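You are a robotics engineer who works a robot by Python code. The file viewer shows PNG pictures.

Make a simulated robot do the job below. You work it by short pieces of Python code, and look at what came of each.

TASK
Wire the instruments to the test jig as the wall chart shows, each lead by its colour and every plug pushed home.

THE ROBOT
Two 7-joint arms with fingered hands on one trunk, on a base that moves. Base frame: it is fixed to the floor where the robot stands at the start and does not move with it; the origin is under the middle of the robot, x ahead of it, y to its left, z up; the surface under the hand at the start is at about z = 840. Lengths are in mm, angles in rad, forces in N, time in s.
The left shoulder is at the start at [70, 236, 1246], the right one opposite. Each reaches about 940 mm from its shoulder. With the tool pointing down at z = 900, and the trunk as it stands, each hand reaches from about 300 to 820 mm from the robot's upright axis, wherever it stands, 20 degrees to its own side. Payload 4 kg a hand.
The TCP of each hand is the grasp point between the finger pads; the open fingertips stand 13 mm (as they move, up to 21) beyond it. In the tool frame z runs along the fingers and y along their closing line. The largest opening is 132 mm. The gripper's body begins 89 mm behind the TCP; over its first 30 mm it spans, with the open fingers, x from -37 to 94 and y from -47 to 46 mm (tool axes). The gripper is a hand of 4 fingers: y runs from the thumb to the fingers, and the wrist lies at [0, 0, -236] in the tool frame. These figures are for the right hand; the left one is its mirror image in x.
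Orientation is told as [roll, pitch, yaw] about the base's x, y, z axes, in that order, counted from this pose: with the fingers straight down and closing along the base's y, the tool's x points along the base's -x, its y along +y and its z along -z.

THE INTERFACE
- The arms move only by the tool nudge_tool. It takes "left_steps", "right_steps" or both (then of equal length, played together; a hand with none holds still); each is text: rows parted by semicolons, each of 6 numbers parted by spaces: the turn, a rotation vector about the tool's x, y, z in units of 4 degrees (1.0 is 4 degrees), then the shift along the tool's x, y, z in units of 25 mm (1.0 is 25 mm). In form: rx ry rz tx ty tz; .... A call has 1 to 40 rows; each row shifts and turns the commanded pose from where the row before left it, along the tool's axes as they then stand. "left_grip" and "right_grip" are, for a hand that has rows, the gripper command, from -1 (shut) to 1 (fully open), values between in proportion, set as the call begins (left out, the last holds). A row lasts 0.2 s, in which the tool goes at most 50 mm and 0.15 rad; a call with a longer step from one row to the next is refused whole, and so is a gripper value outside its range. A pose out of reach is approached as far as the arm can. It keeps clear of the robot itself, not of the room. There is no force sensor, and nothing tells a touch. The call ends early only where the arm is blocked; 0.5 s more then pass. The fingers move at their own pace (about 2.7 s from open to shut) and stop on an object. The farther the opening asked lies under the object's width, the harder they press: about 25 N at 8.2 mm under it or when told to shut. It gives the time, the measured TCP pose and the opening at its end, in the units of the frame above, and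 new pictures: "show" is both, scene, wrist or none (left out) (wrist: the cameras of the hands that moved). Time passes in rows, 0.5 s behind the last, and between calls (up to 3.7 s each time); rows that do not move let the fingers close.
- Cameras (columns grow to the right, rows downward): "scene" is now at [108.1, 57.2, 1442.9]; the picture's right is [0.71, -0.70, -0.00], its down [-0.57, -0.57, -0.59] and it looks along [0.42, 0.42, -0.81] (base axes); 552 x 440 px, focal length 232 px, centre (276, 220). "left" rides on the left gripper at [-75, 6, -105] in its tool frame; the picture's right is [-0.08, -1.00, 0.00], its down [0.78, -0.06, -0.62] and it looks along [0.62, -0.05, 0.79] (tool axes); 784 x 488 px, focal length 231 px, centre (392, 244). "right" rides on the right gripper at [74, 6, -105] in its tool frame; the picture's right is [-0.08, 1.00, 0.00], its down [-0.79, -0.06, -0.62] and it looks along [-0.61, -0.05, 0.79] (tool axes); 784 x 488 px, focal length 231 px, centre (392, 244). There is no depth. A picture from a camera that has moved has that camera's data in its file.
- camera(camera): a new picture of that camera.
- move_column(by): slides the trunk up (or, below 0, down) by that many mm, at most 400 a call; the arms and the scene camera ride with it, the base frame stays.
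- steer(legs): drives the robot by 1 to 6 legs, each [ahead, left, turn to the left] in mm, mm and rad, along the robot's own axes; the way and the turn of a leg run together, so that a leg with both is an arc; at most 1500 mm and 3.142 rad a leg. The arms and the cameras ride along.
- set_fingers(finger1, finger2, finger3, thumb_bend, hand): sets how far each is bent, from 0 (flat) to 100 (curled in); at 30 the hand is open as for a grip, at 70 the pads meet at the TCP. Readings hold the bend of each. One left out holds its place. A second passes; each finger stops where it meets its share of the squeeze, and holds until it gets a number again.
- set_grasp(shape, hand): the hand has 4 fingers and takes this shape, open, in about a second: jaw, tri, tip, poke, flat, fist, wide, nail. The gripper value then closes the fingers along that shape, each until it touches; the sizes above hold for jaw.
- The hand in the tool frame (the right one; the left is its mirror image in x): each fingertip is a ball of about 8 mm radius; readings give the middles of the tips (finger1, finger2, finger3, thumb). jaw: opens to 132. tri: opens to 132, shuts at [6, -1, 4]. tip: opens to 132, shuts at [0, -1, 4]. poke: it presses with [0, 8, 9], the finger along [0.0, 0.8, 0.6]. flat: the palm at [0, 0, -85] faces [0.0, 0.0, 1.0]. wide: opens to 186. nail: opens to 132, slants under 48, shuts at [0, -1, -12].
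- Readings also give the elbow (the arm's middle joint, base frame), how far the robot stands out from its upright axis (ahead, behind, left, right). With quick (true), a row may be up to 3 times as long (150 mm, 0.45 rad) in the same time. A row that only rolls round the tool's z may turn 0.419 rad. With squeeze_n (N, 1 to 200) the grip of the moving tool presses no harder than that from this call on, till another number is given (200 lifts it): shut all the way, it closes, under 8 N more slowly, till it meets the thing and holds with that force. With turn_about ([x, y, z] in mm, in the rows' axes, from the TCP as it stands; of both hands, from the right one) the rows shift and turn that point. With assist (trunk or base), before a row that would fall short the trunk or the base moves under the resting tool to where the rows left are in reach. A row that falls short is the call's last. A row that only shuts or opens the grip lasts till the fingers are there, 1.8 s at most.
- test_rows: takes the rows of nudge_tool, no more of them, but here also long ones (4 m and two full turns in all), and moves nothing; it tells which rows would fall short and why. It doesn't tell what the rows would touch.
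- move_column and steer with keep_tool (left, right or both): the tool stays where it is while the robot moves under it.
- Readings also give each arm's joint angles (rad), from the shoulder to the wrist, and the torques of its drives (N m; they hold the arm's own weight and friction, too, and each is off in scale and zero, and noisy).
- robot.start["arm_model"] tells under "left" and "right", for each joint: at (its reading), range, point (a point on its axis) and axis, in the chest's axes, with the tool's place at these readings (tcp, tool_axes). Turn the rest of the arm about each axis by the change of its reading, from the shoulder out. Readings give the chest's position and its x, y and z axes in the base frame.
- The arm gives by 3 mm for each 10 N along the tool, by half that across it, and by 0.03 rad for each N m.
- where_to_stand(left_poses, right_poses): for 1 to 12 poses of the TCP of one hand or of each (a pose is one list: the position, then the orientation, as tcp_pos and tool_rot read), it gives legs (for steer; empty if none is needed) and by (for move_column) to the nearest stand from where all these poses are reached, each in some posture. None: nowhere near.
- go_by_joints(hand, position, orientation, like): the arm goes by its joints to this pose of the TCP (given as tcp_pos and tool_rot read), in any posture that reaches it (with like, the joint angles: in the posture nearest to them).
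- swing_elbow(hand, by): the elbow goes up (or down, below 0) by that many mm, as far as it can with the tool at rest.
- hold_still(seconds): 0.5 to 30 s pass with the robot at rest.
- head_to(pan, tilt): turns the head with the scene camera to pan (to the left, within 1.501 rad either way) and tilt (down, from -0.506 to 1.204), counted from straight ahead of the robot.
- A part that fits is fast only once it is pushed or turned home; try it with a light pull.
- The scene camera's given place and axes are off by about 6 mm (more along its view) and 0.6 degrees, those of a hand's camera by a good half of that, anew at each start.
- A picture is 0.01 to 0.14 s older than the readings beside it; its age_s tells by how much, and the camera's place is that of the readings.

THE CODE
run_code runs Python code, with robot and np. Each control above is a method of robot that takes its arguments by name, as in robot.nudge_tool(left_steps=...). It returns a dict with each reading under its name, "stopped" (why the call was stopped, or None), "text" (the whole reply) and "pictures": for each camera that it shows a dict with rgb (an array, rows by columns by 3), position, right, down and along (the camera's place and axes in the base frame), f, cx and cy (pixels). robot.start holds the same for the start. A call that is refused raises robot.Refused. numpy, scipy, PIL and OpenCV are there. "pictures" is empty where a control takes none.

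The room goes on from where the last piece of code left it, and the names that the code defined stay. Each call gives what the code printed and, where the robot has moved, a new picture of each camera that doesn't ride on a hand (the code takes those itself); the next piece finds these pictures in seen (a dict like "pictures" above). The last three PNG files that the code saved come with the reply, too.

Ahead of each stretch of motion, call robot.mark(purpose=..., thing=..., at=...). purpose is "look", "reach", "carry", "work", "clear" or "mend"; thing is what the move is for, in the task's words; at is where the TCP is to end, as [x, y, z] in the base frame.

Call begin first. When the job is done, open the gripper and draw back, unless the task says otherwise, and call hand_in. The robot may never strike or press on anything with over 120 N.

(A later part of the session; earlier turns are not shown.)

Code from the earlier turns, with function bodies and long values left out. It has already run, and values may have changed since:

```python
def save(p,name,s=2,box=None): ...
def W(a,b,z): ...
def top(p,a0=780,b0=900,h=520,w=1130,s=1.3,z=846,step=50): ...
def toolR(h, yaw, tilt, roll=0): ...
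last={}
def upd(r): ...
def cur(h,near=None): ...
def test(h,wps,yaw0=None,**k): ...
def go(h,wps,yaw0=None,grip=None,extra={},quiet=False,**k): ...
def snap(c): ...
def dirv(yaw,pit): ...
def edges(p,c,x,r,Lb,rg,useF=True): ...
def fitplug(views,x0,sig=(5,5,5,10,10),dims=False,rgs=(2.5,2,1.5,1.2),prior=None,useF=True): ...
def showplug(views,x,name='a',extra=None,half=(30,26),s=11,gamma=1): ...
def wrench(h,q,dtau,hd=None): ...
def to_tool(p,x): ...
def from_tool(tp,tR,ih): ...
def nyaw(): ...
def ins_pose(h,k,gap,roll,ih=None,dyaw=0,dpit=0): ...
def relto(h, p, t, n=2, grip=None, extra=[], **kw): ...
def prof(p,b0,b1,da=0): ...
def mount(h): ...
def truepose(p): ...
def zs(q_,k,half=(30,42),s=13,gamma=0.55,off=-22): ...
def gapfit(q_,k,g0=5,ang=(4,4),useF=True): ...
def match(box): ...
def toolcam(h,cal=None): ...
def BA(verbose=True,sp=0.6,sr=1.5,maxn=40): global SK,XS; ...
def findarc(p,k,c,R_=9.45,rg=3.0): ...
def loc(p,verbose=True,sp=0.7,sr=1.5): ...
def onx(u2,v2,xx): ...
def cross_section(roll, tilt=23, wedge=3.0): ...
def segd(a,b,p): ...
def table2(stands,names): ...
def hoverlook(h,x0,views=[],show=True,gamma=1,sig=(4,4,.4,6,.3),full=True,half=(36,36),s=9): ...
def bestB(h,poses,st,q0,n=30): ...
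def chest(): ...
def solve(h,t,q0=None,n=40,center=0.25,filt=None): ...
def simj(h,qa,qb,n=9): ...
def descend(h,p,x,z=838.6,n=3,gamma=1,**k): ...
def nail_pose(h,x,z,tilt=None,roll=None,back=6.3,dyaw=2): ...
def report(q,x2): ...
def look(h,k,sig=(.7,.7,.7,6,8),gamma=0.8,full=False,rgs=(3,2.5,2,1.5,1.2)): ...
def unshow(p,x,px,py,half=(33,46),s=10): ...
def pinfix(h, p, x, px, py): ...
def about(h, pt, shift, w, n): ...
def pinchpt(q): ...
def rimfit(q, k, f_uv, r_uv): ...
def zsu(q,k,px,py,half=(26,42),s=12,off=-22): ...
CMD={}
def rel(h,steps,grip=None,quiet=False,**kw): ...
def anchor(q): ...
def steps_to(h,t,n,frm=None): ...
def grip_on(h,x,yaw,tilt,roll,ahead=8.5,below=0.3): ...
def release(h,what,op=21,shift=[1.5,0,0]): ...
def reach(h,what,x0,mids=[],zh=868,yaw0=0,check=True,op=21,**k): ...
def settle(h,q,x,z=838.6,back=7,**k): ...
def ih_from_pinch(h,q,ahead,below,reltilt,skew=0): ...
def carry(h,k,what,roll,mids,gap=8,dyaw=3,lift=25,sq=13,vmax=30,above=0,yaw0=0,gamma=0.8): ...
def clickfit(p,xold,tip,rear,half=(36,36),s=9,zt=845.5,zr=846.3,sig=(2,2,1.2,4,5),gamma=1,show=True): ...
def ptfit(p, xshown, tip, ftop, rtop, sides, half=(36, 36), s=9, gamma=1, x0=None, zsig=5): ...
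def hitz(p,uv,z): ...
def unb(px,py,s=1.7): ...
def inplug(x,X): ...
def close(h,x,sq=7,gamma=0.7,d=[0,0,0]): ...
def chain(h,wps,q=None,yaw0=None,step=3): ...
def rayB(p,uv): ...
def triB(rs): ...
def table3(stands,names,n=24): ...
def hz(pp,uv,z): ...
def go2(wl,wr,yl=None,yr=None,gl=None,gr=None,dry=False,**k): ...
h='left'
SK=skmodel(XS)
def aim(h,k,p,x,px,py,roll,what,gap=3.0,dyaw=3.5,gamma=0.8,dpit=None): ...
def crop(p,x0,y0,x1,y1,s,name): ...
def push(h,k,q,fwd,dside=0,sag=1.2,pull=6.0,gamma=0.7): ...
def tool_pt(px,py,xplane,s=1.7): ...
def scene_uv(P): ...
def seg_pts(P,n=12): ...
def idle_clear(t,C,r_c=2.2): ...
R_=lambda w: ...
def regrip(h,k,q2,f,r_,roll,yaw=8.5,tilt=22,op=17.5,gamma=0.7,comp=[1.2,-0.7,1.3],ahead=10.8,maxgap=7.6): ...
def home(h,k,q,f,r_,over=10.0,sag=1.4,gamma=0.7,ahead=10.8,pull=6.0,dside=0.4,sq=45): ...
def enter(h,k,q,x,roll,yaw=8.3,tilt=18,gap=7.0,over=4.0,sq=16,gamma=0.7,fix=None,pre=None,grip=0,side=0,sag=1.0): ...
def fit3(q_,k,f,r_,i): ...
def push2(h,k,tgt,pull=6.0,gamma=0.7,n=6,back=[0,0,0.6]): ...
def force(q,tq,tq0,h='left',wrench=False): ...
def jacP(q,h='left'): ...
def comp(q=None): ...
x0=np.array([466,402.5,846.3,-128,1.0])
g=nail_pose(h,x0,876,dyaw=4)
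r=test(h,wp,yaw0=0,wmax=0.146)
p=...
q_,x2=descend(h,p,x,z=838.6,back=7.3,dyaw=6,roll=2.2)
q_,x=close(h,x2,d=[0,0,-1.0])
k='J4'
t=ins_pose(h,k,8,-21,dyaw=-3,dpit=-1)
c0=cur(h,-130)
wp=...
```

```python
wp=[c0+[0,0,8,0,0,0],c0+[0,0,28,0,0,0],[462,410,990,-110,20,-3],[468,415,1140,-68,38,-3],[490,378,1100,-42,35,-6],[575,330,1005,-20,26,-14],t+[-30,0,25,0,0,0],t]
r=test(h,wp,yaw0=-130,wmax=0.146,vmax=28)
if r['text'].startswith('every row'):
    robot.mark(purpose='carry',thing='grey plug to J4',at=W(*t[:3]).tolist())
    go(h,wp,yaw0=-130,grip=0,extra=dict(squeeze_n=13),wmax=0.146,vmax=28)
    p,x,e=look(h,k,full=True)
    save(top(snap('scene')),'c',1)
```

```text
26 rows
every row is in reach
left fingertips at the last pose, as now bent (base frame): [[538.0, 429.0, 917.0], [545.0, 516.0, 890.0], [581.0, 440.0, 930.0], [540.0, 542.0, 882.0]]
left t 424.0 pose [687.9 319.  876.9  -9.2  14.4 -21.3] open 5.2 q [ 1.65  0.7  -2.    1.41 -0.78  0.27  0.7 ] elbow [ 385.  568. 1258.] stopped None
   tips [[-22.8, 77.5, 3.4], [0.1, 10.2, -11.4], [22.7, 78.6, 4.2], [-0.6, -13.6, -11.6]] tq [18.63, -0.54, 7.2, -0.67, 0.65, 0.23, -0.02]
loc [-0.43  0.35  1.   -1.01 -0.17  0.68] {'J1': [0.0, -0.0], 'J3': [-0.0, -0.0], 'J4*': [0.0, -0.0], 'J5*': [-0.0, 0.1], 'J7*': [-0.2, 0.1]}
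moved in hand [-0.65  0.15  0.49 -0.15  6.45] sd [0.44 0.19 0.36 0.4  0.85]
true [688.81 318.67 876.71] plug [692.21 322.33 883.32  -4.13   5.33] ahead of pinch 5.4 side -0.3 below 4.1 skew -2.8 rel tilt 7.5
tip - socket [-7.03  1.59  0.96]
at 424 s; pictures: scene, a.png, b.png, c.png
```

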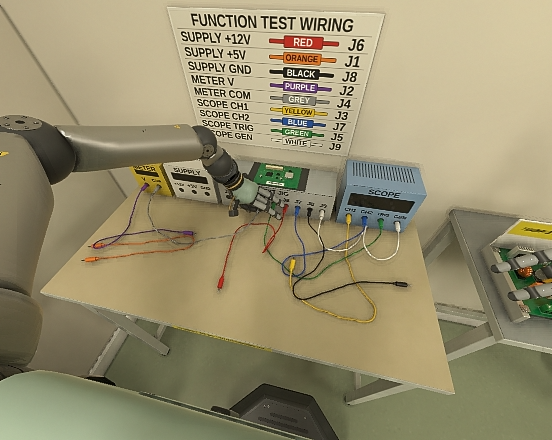

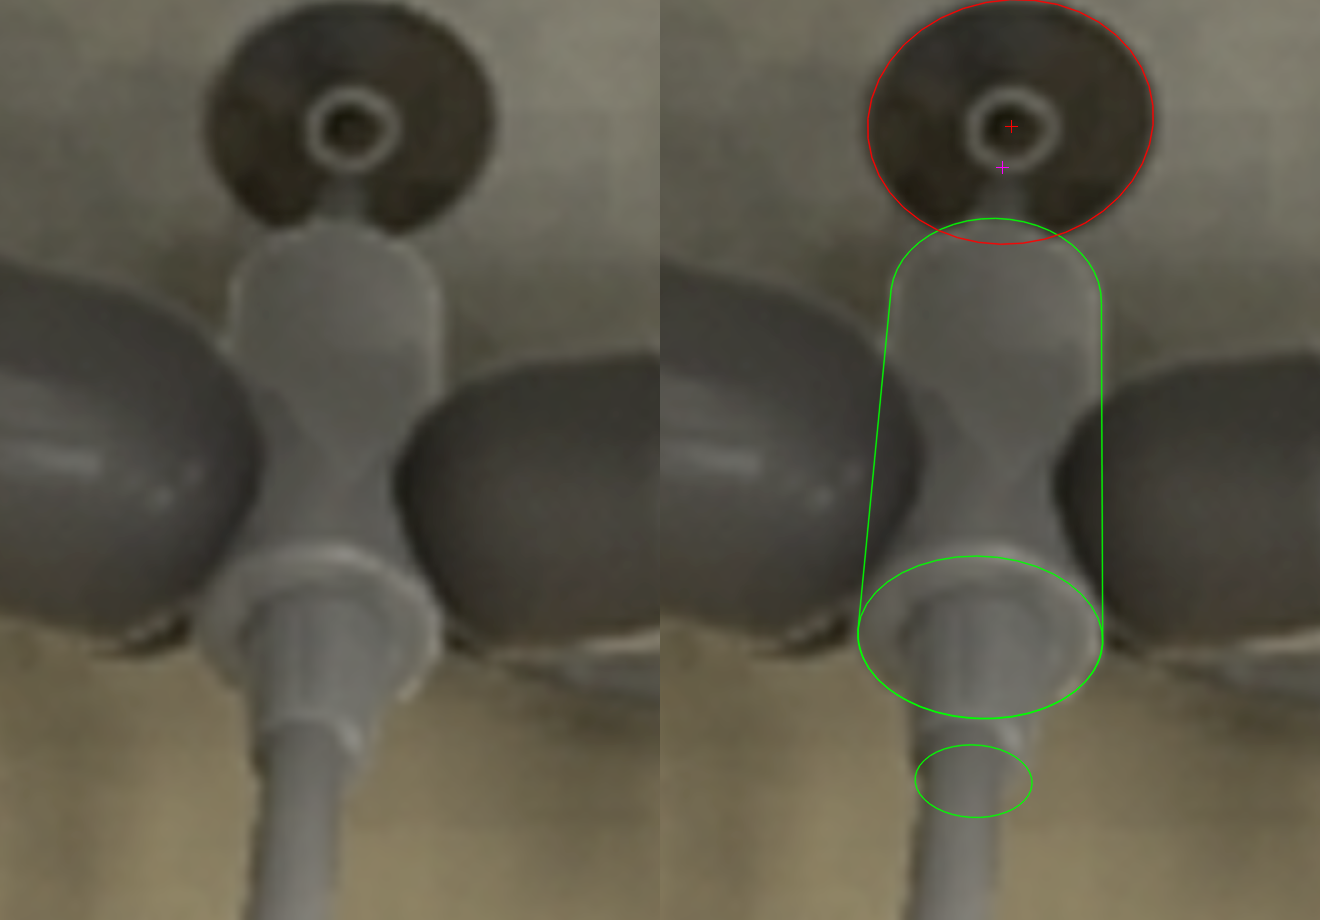

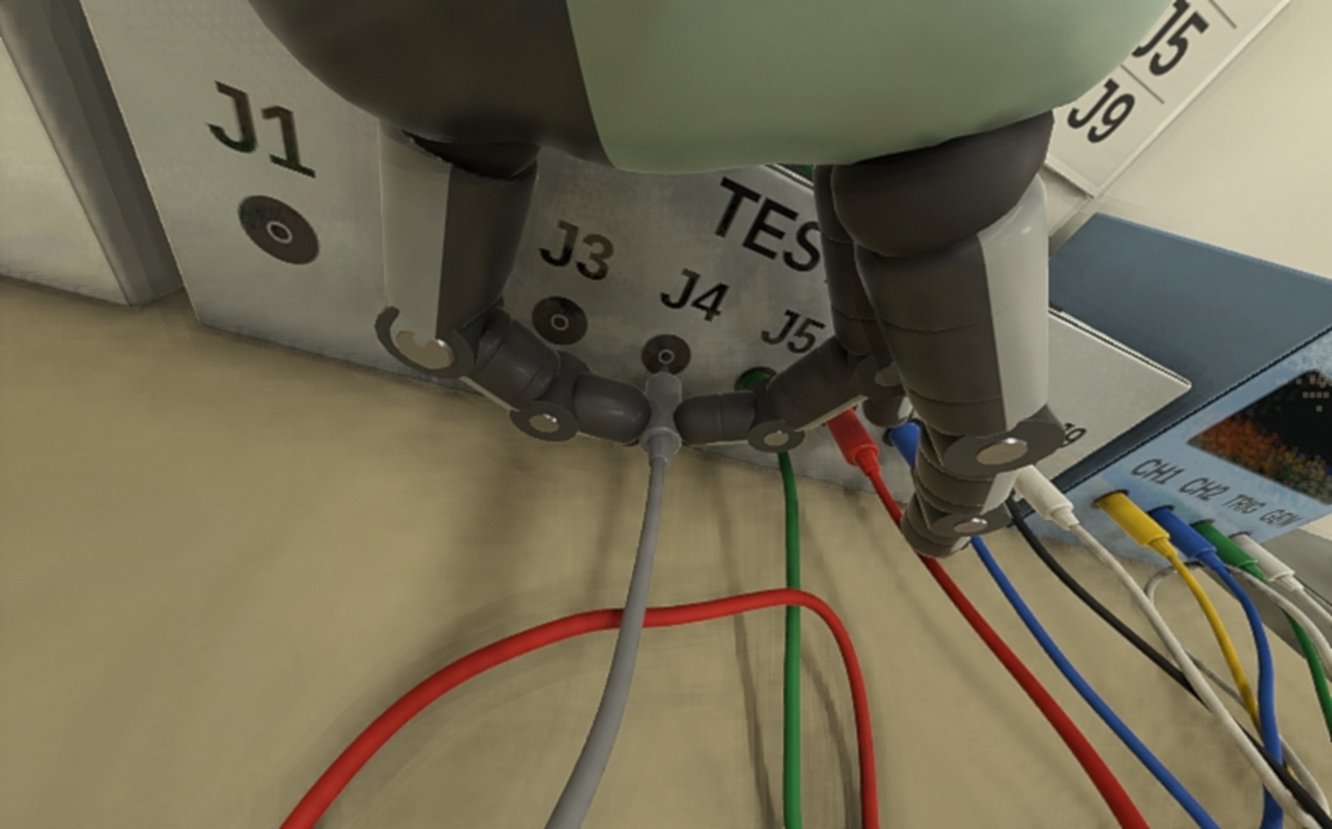

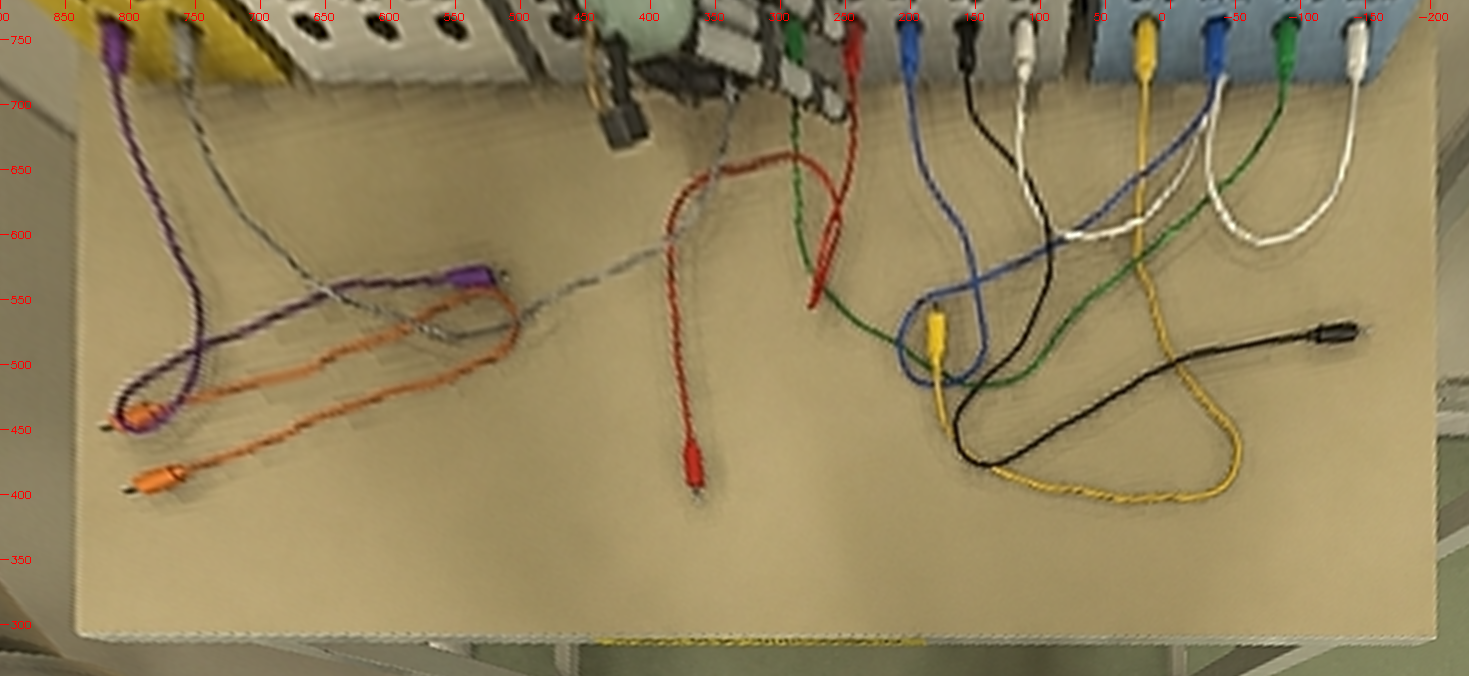

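```python
p,x=aim(h,k,p,x,342,188,-21,'grey plug into J4',dpit=2.5,dyaw=2.5)
```

```text
plug [692.23 322.12 882.83  -5.03   3.21] tip [718.34 319.82 884.3 ]
delta [ 3.93 -1.73  0.84] [692.74 316.93 877.55  -7.29  13.6  -21.  ]
left t 425.0 pose [691.4 315.7 878.5  -7.1  13.5 -20.9] open 5.2 q [ 1.65  0.68 -1.99  1.4  -0.8   0.26  0.73] elbow [ 392.  561. 1258.] stopped None
   tips [[-22.9, 77.3, 3.9], [0.1, 10.2, -11.4], [22.7, 78.6, 4.2], [-0.6, -13.6, -11.6]] tq [19.94, -0.13, 7.12, -0.88, 0.66, 0.2, -0.04]
tip - socket [-3.12 -0.37  0.67] [696.   319.96 884.33  -3.2    2.5 ]
at 425 s; pictures: scene, a.png
```

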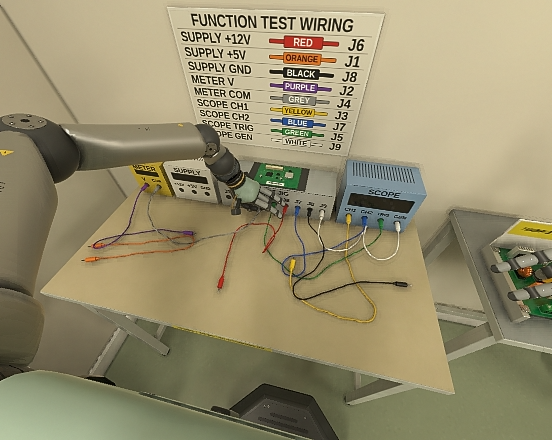

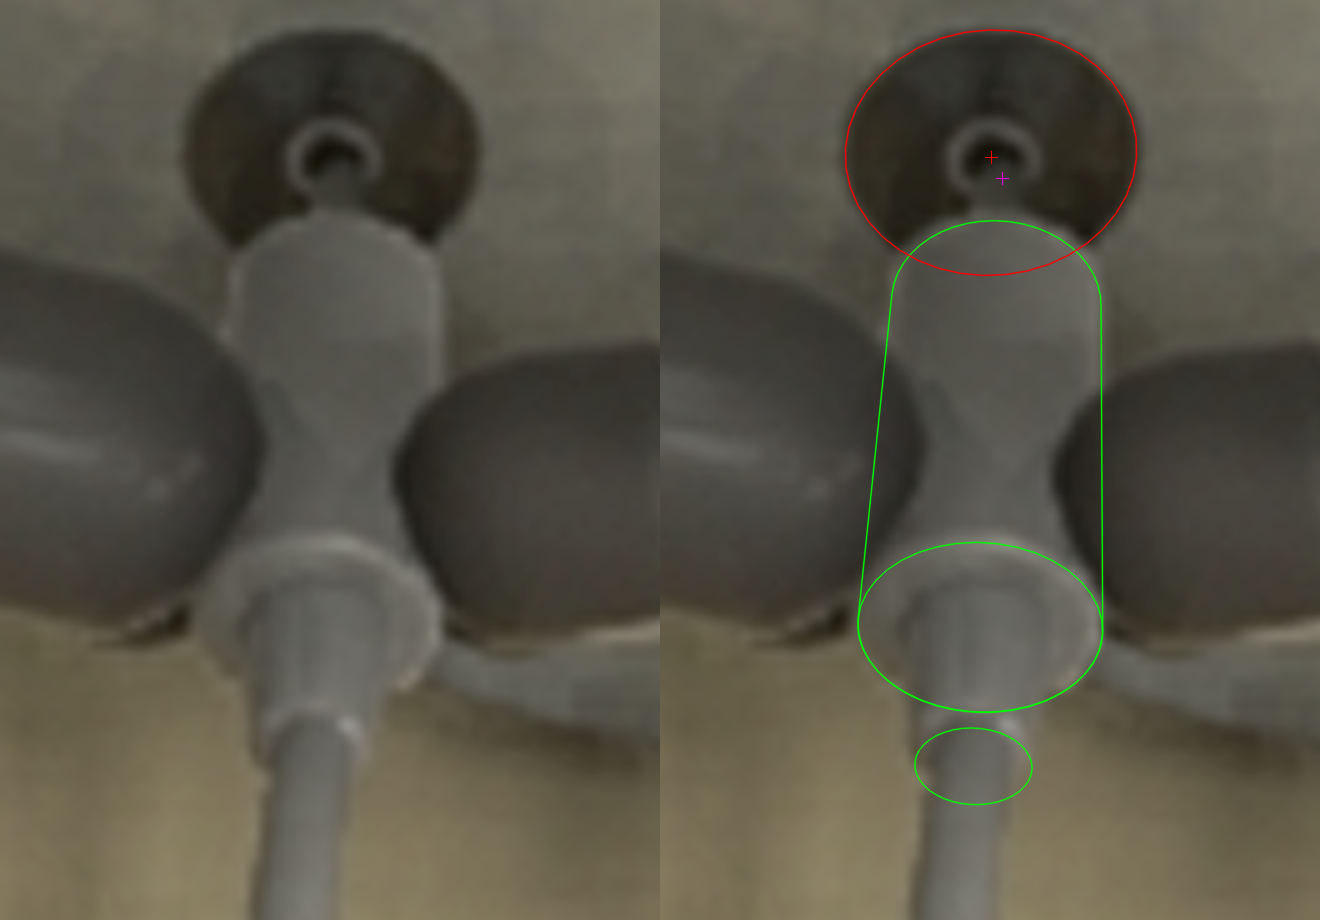

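```python
p2=enter(h,k,p,x,-21,yaw=7.5,tilt=16,fix=(0.4,-0.3),sag=2.3,sq=17)
```

```text
left t 426.5 pose [701.5 315.7 880.7  -7.4  15.6 -21.2] open 5.3 q [ 1.64  0.68 -1.98  1.39 -0.77  0.25  0.72] elbow [ 387.  563. 1255.] stopped None
   tips [[-22.9, 77.3, 3.9], [0.4, 8.4, -11.0], [22.7, 78.6, 4.2], [-0.6, -13.6, -11.6]] tq [22.25, -0.79, 8.9, -3.08, 2.06, -1.07, -0.04]
[701.84 316.94 879.83] cmd [705.92 315.41 881.35] [27.0, 74.0, 26.0, 89.0]
at 427 s; pictures: scene, a.png
```

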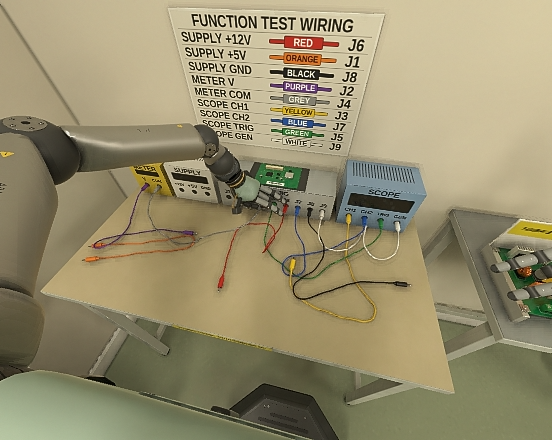

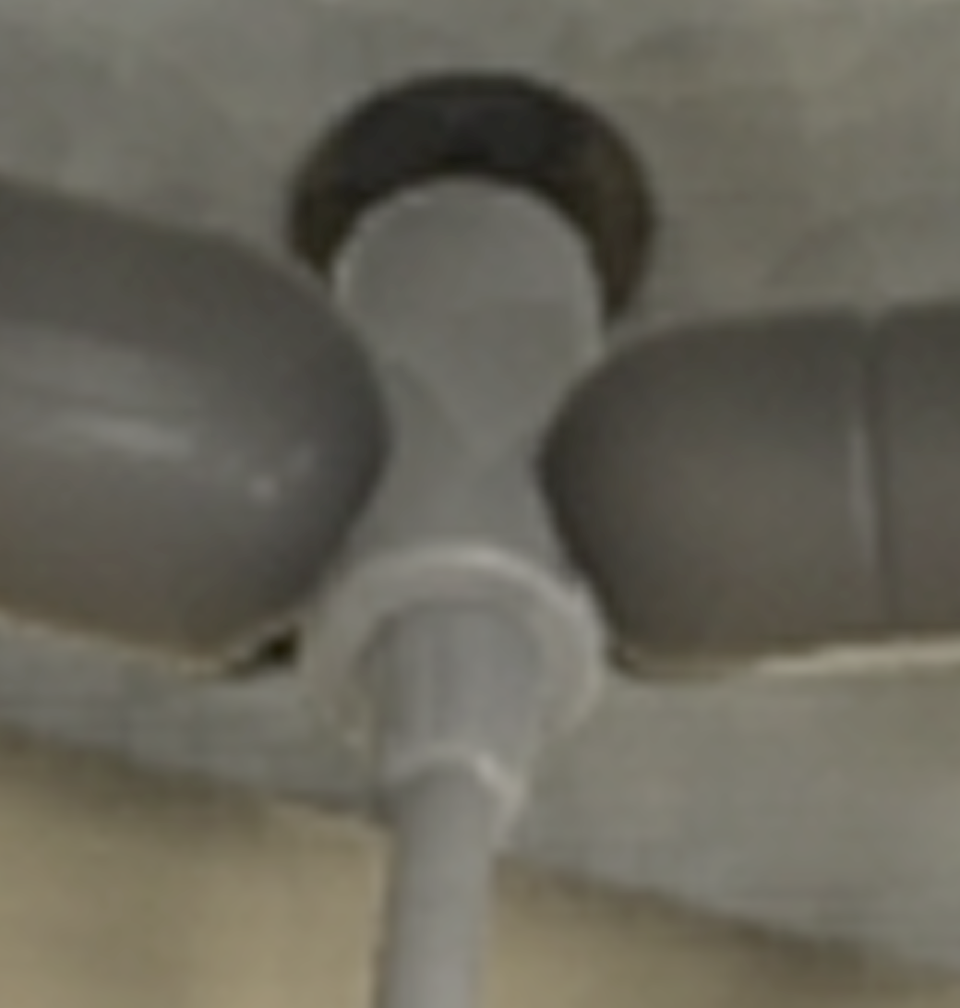

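```python
p4=regrip(h,k,p2,(467,178),(455,555),-21)
```

```text
gap 4.3 yaw -2.9 pitch 2.6 res [-0.07 -0.    0.    0.  ]
true [701.84 316.94 879.83] plug [707.82 319.76 884.01  -2.92   2.59] ahead of pinch 8.3 side 0.5 below 6.3 skew -3.2 rel tilt 11.6
left t 428.4 pose [699.6 312.9 874.9  -8.4  21.8 -21.1] open 18.1 q [ 1.61  0.75 -1.96  1.5  -0.68  0.1   0.73] elbow [ 375.  587. 1247.] stopped None
   tips [[-22.7, 99.8, -10.1], [0.2, 17.8, -10.6], [23.6, 100.1, -10.3], [0.5, -18.7, -12.2]] tq [18.44, 0.0, 7.51, -0.71, 0.89, 0.22, -0.05]
true [699.88 313.31 874.55] miss [ 0.88  0.8  -0.31]
at 428 s; pictures: scene, a.png
```

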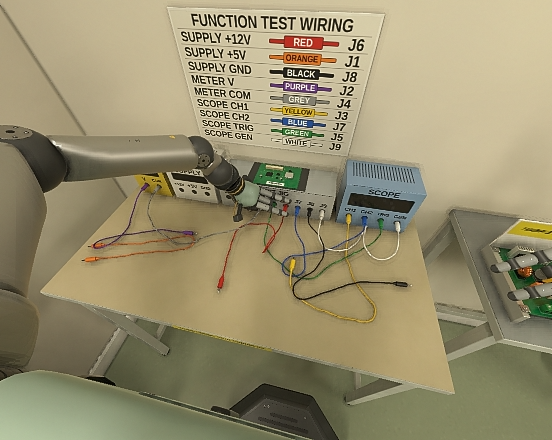

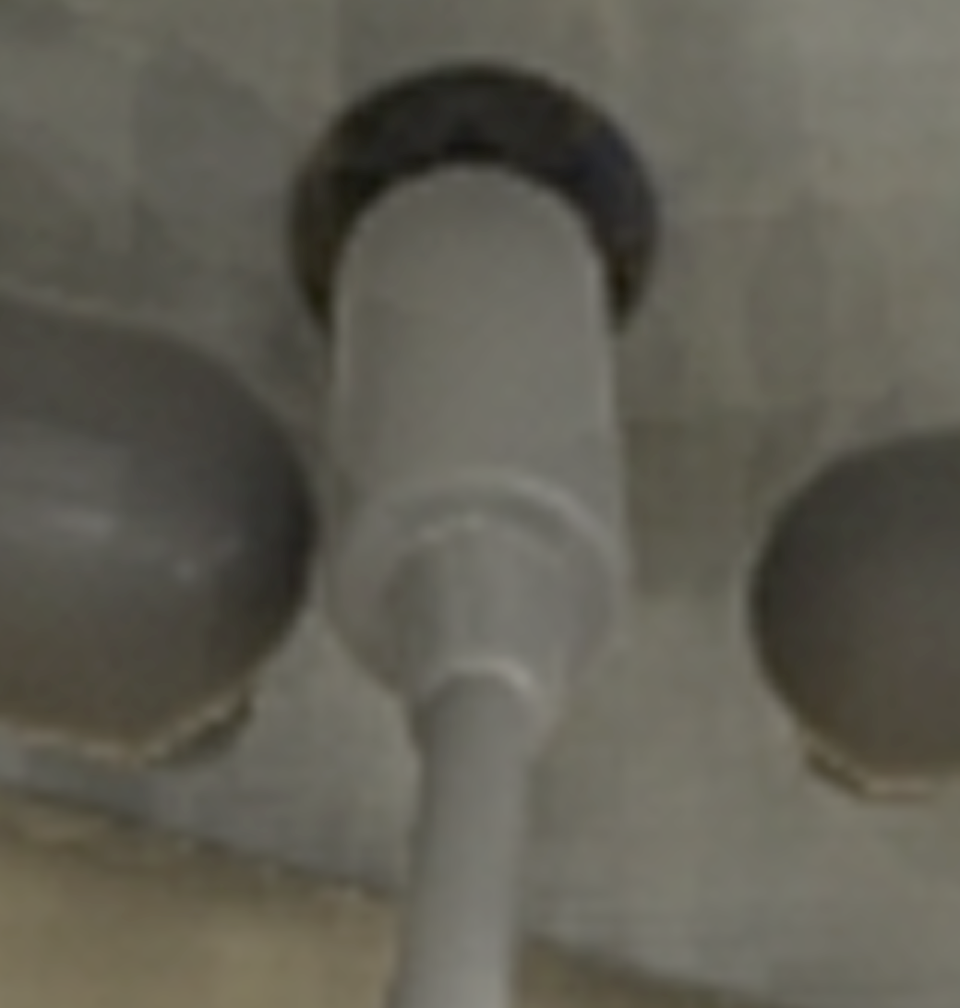

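```python
def home(h,k,q,f,r_,over=10.5,up=2.8,gamma=0.7,ahead=10.6,pull=6.5,dside=0.0,sq=45,left=0.7):
    global N0
    xr=rimfit(q,k,zsu(q,k,*f,(40,42)),zsu(q,k,*r_,(40,42)));report(q,xr);N0=np.array(last[h+'_joint torques'])
    gap=SK[k][0]-xr[0]-13.25;yw=nyaw()+0.3*(xr[3]-nyaw());o=q['t'][3:]
    t=grip_on(h,np.r_[SK[k]-dirv(yw,xr[4])*(gap+13.25),yw,xr[4]],*o,ahead=ahead,below=1.2);t[1]+=left;d=t[:3]-CMD[h][0];print('fix',d)
    if np.abs(d).max()>1.1: rel(h,[d],quiet=True)
    rel(h,[[0,0,0]],grip=0,squeeze_n=sq,quiet=True)
    upd(robot.set_fingers(finger3=0,hand=h))
    q5=loc(snap(h),False);t5=truepose(q5)[0];print('held at',t5,'wanted',t[:3],last[h+'_bend']);anchor(q5)
    th=np.r_[t5[0]+gap+1.8+over,0.5*(t5[1]+t[1])+dside,t5[2]+up,o]
    rel(h,steps_to(h,th,6),quiet=True)
    q6=loc(snap(h),False);tp=truepose(q6)[0];adv=tp[0]-t5[0]
    print('pushed to',tp,'cmd',th[:3],'advance %.1f of %.1f'%(adv,gap+1.8),last[h+'_bend'],'force',force(last[h+'_joint angles'],last[h+'_joint torques'],N0)[0])
    q8=q6
    if pull and adv>gap+0.9:
        rel(h,steps_to(h,np.r_[tp+[-pull,-0.2*dside,0.6],o],3),quiet=True)
        q8=loc(snap(h),False);print('pulled',truepose(q8)[0],'force',force(last[h+'_joint angles'],last[h+'_joint torques'],N0)[0])
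    save(np.hstack([zs(q_,k,(26,42),12,gamma) for q_ in (q5,q6,q8)]),'a',0.75);return q6,q8
p6,p8=home(h,k,p4,(472,162),(478,481))
```

```text
gap 3.6 yaw -1.1 pitch 3.7 res [-0.03  0.    0.   -0.  ]
true [699.88 313.31 874.55] plug [708.53 319.18 883.73  -1.07   3.66] ahead of pinch 11.9 side -2.4 below 0.9 skew -5.5 rel tilt 15.7
fix [ 1.82  1.16 -0.32]
held at [702.26 315.21 874.13] wanted [701.71 314.47 874.23] [20.0, 74.0, 2.0, 91.0]
pushed to [709.52 314.82 873.08] cmd [718.08 314.84 876.93] advance 7.3 of 5.3 [20.0, 74.0, 0.0, 91.0] force [16.2  0.5  0.5]
pulled [707.87 314.87 873.02] force [-8.6  0.9  2.8]
at 434 s; pictures: scene, a.png
```

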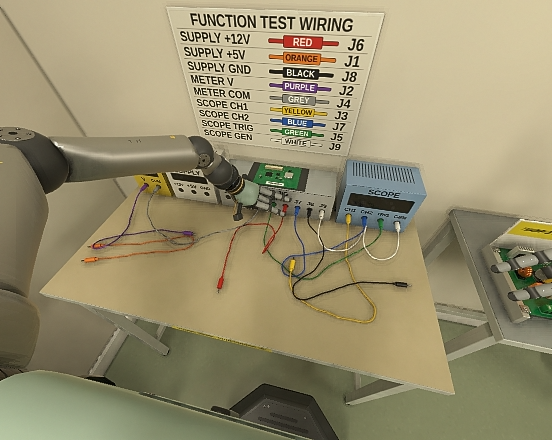

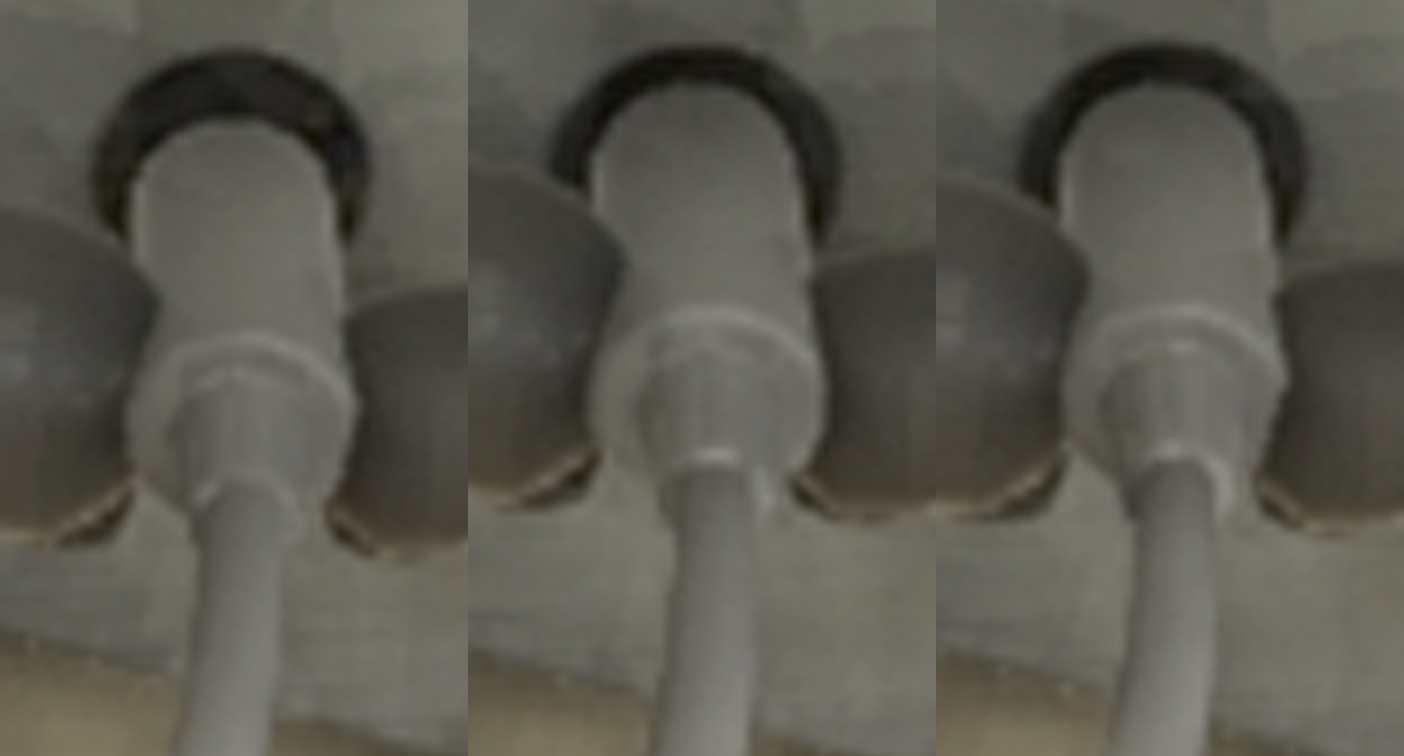

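```python
s_=snap('scene');save(top(s_,a0=620,b0=290,h=220,w=260,s=4.5),'c',1)
x0=np.array([530.5,180.5,847,1,-2.0])
g=nail_pose(h,x0,886,dyaw=4);print(g)
c0=cur(h,0)
wp=[c0+[-24,0,42,0,-2,1],[610,262,940,-6,17,-10],g+[5,8,22,0,0,0],g]
release(h,'grey plug',op=18,shift=[4.5,0,0])
robot.mark(purpose='reach',thing='yellow plug',at=W(g[0],g[1],838.5).tolist())
go(h,wp,yaw0=0,grip=19)
p,x=hoverlook(h,x0,sig=(6,6,1.5,8,4))
```

```text
[527.3  178.95 886.    -3.    16.    -3.  ]
left t 437.1 pose [527.6 179.4 885.1  -3.2  15.9  -3.1] open 18.7 q [ 1.73  0.37 -1.95  1.98 -1.16 -0.27  1.53] elbow [ 431.  463. 1286.] stopped None
   tips [[-23.4, 102.1, -12.6], [0.3, 18.1, -10.7], [22.1, 102.4, -12.2], [0.4, -19.2, -12.0]] tq [17.23, -0.2, 6.89, -0.43, 0.2, -0.2, -0.06]
loc [-0.37  0.83  0.9  -0.31 -0.81  0.21] {'P12': [-0.1, -0.0], 'P5': [0.0, 0.0], 'GND': [0.1, -0.0], 'J1': [0.1, 0.1], 'J5*': [-0.1, -0.0], 'J6*': [-0.1, -0.0], 'J7*': [-0.1, 0.0], 'J8*': [-0.0, 0.1], 'J9*': [0.1, -0.1]}
plug [522.9  181.37 850.7   -1.36  -1.58] [0.39 0.03 0.48 0.18 0.99] vs guess [-7.6   0.87  3.7  -2.36  0.42]
at 437 s; pictures: scene, c.png, a.png, b.png
```

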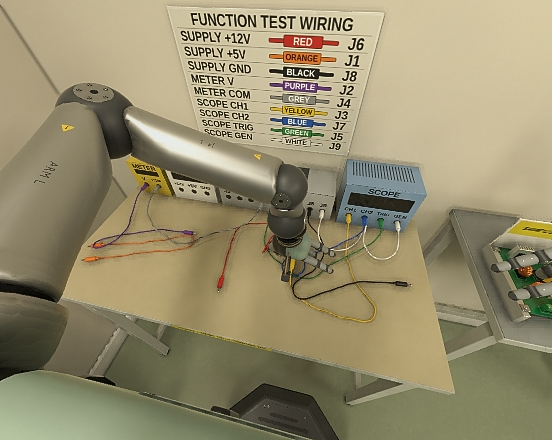

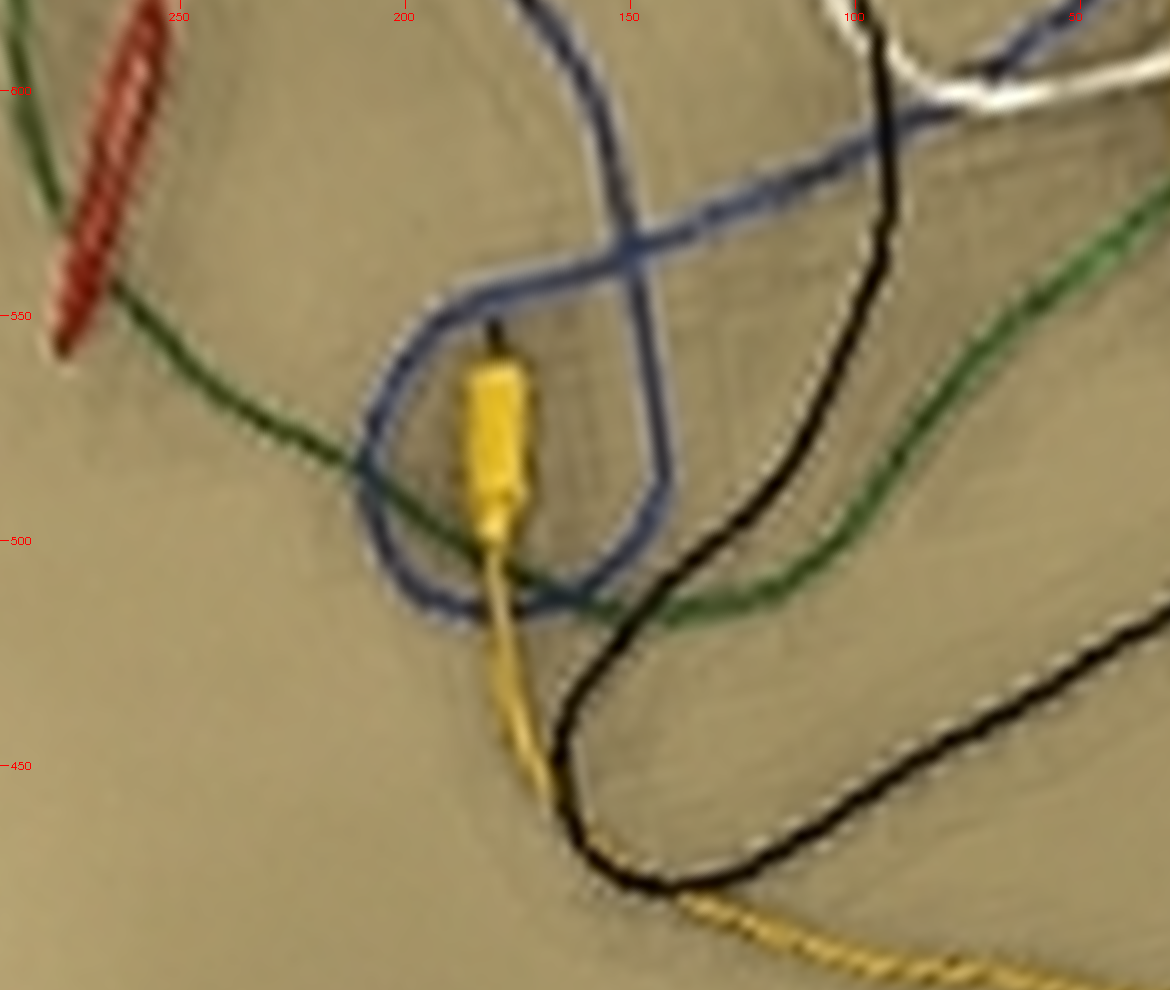

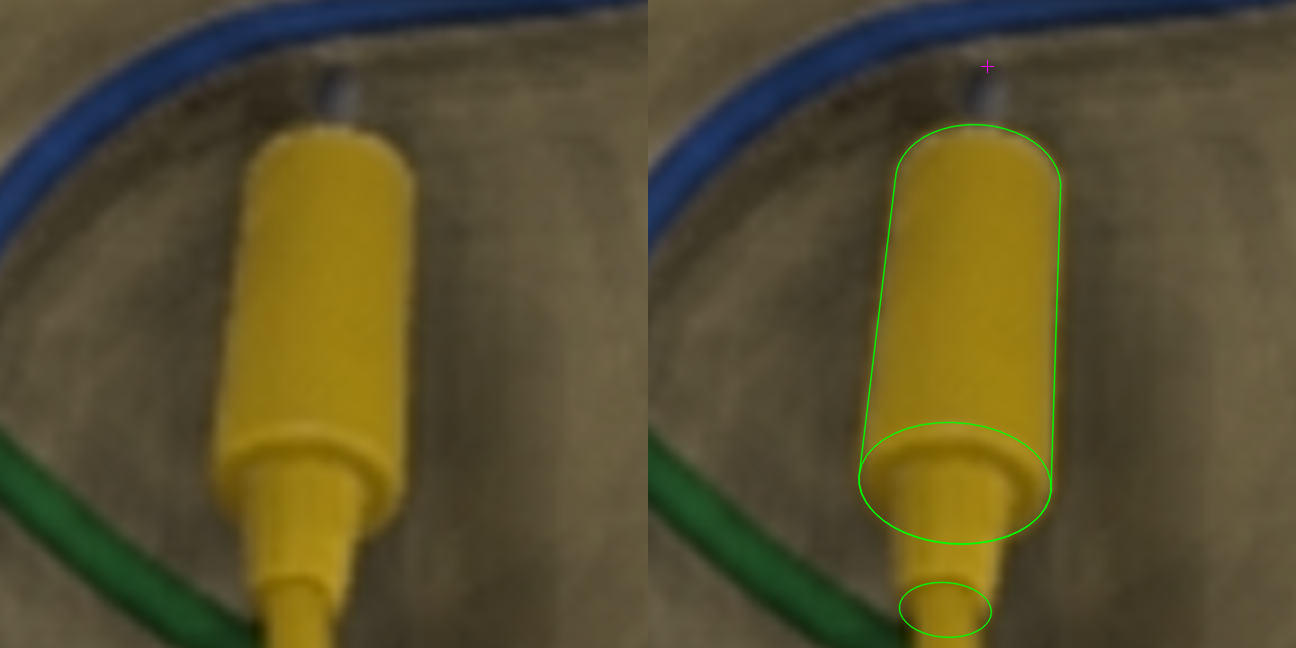

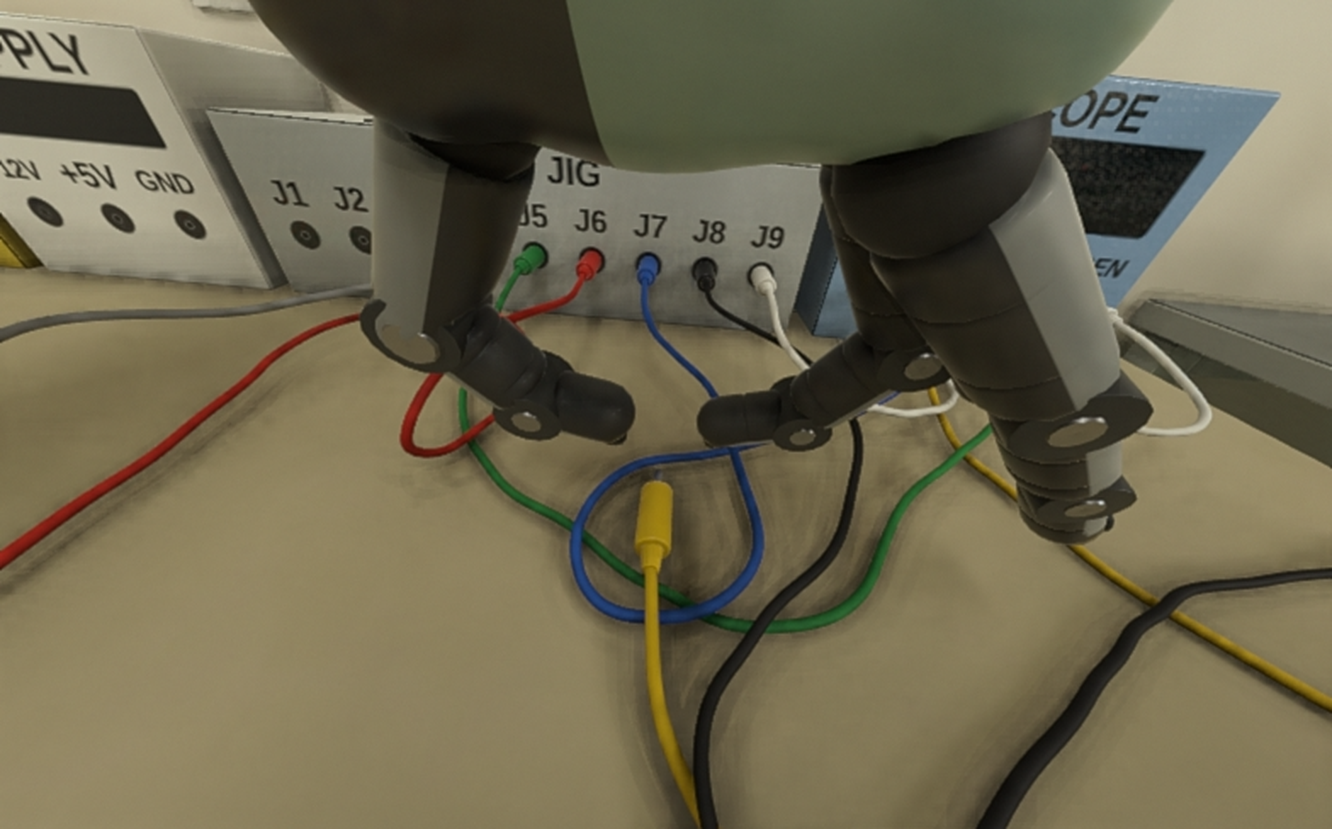

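```python
xs_=x.copy()
x2v,sd=fitplug([p,q_],xs_+[2,0,-2,0,-2],sig=(4,3,3,5,6),rgs=(3,2,1.5,1.2));print(x2v,sd)
showplug([p,q_],x2v,'a',half=(36,30),s=8)
```

```text
[525.76 181.27 847.68  -1.16  -1.48] [0.09 0.03 0.05 0.24 0.34]
at 437 s; pictures: a.png
```

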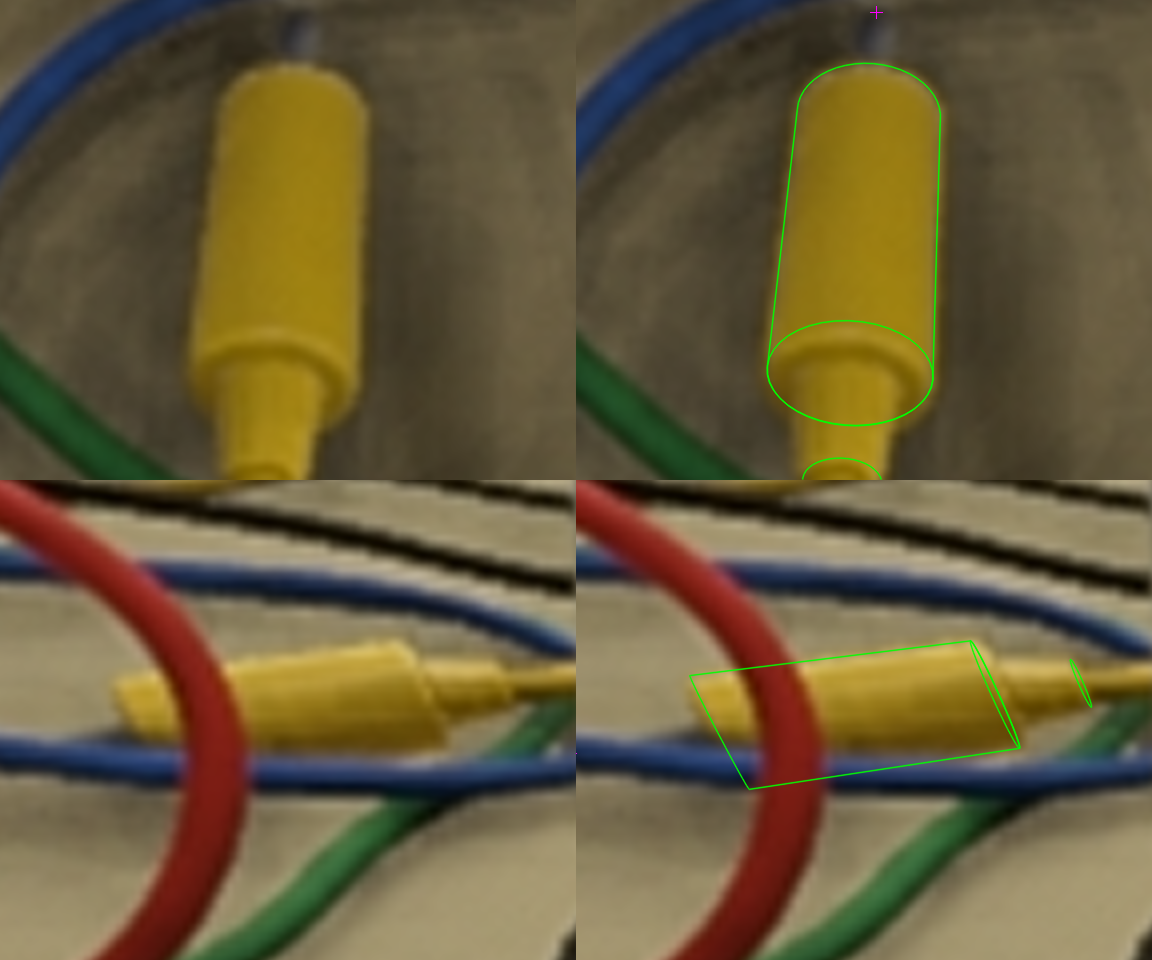

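```python
U=lambda px,py:(783-px/1.7,487-py/1.7)
for n_,px,py,z in [('cross',578,531,846.5),('blue',576,555,847),('blue2',590,500,845),('blue3',620,472,845),('green',610,558,842.2),('green2',550,517,842.2),('blueR',757,540,858),('blueR2',745,495,862),('black',845,520,860)]:
    print(n_,hz(p,U(px,py),z))
x=x2v.copy()
g=nail_pose(h,x,838.6,back=6,dyaw=9,roll=2);R=toolR(h,*g[3:])
print(g,[g[:3]+R@v for v in np.array([[0,-19,-12],[0,-28,-13.5],[0,-39,-15],[0,18,-11],[0,38,-15],[-23,102,-12],[23,102,-12.]])])
```

```text
cross [518.08 208.74 846.5 ]
blue [507.94 207.42 847.  ]
blue2 [534.18 207.2  845.  ]
blue3 [550.85 197.07 845.  ]
green [510.72 196.22 842.2 ]
green2 [526.89 221.46 842.2 ]
blueR [510.35 146.92 858.  ]
blueR2 [526.44 149.36 862.  ]
black [519.57 114.28 860.  ]
[522.69 179.77 838.6  -10.16  16.    -2.  ] [array([522.85, 199.44, 849.47]), array([524.04, 208.41, 850.59]), array([525.58, 219.36, 851.65]), array([516.59, 162.96, 849.8 ]), array([512.01, 143.61, 854.34]), array([479.72,  84.09, 847.35]), array([523.32,  76.72, 860.02])]
at 437 s; pictures: none, as the robot has not moved
```

```python
q_,x2=descend(h,p,x,z=839.0,back=4.5,dyaw=9,roll=2,n=4)
save(q_['rgb'][::-1,::-1],'b',1.7)
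```

```text
delta [ -4.24  -0.37 -46.32] [ 1.05 -0.2  -6.88]
left t 438.4 pose [524.6 180.  841.6 -10.1  16.1  -2. ] open 18.8 q [ 1.65  0.36 -2.02  1.94 -1.06 -0.35  1.36] elbow [ 435.  464. 1264.] stopped None
   tips [[-23.4, 102.1, -12.6], [0.3, 18.1, -10.7], [22.1, 102.4, -12.2], [0.0, -18.9, -12.4]] tq [15.87, -0.43, 6.0, 0.21, 0.12, -0.13, 0.03]
true [523.92 180.18 842.49] plug [523.46 181.27 849.44  -1.33  -1.65] ahead of pinch 2.7 side -0.7 below 4.2 skew -8.8
at 438 s; pictures: scene, a.png, b.png
```

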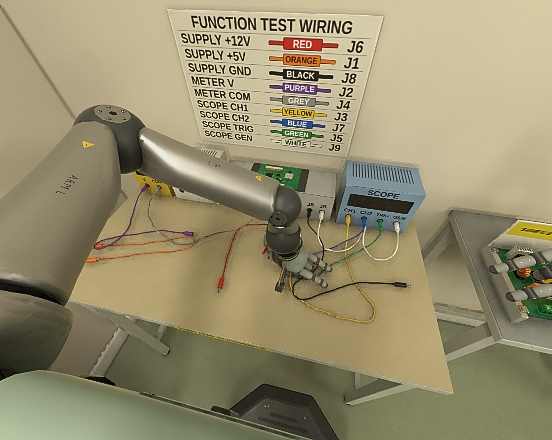

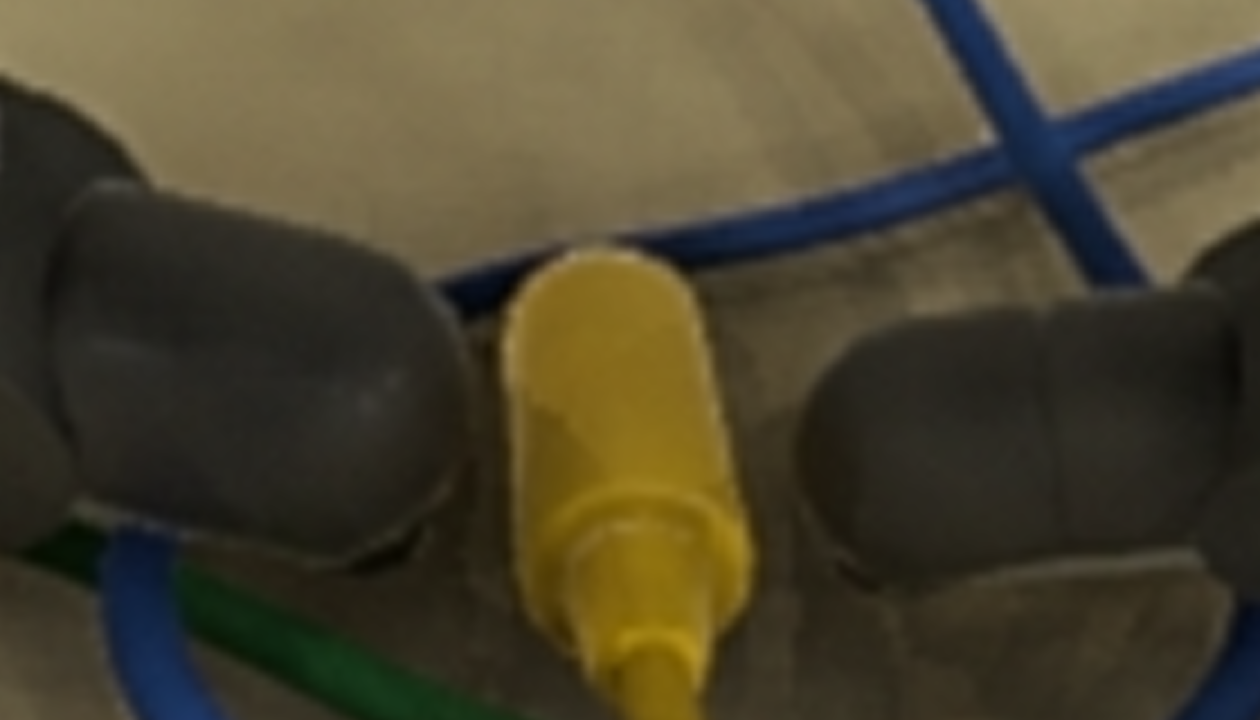

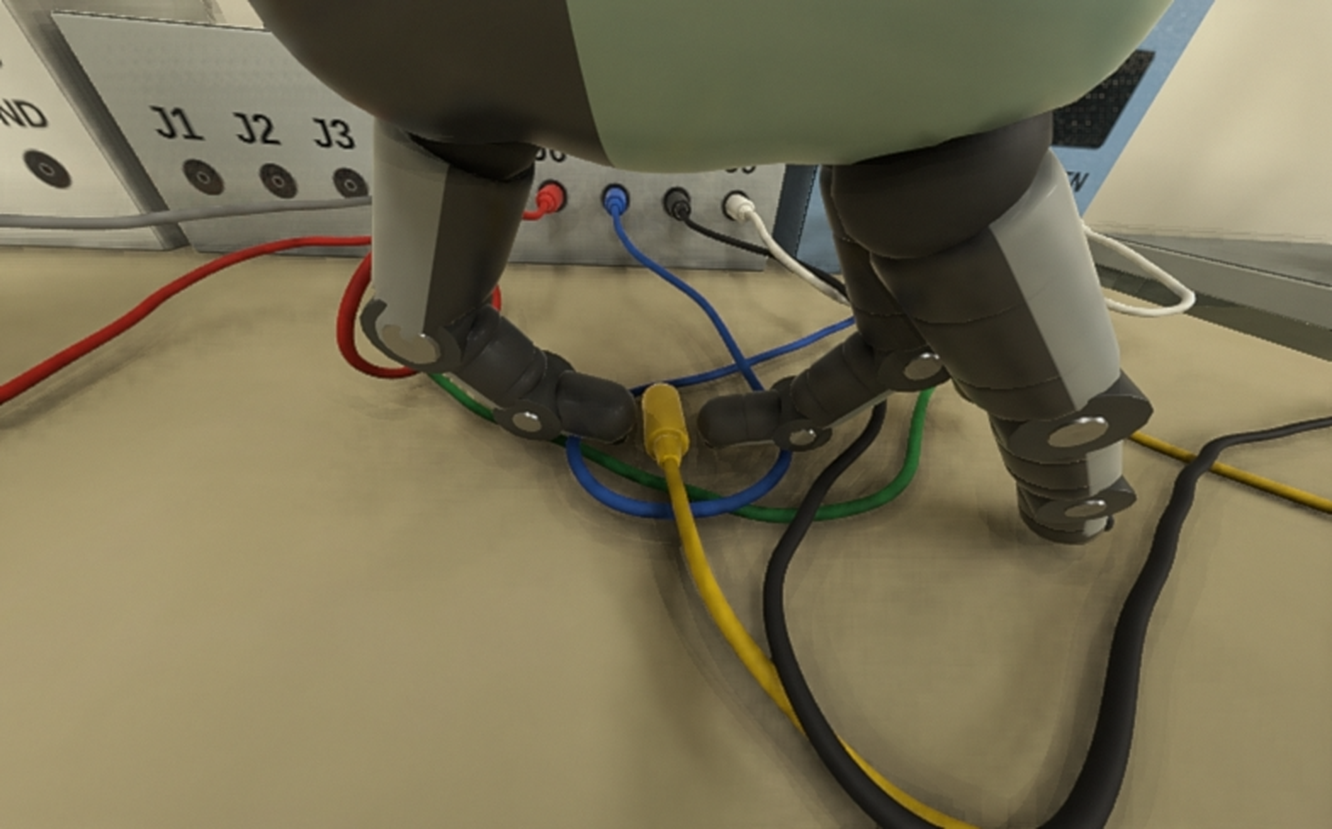

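```python
q_,x=close(h,x2+[0,0,0,0,-5],d=[-0.7,0.4,-0.5])
```

```text
left t 439.3 pose [524.5 179.7 841.2 -10.1  16.1  -2. ] open 9.4 q [ 1.65  0.36 -2.02  1.94 -1.06 -0.35  1.36] elbow [ 435.  464. 1264.] stopped None
   tips [[-23.4, 102.1, -12.6], [0.3, 10.9, -11.2], [22.1, 102.4, -12.2], [0.2, -15.1, -12.5]] tq [15.84, -0.43, 6.12, 0.33, 0.34, 0.01, -0.03]
true [523.83 179.89 841.99] plug [521.97 182.03 850.4   -3.18  -4.72] ahead of pinch 1.1 side -0.0 below 2.9 skew -7.0 rel tilt 20.6
at 439 s; pictures: scene, a.png
```

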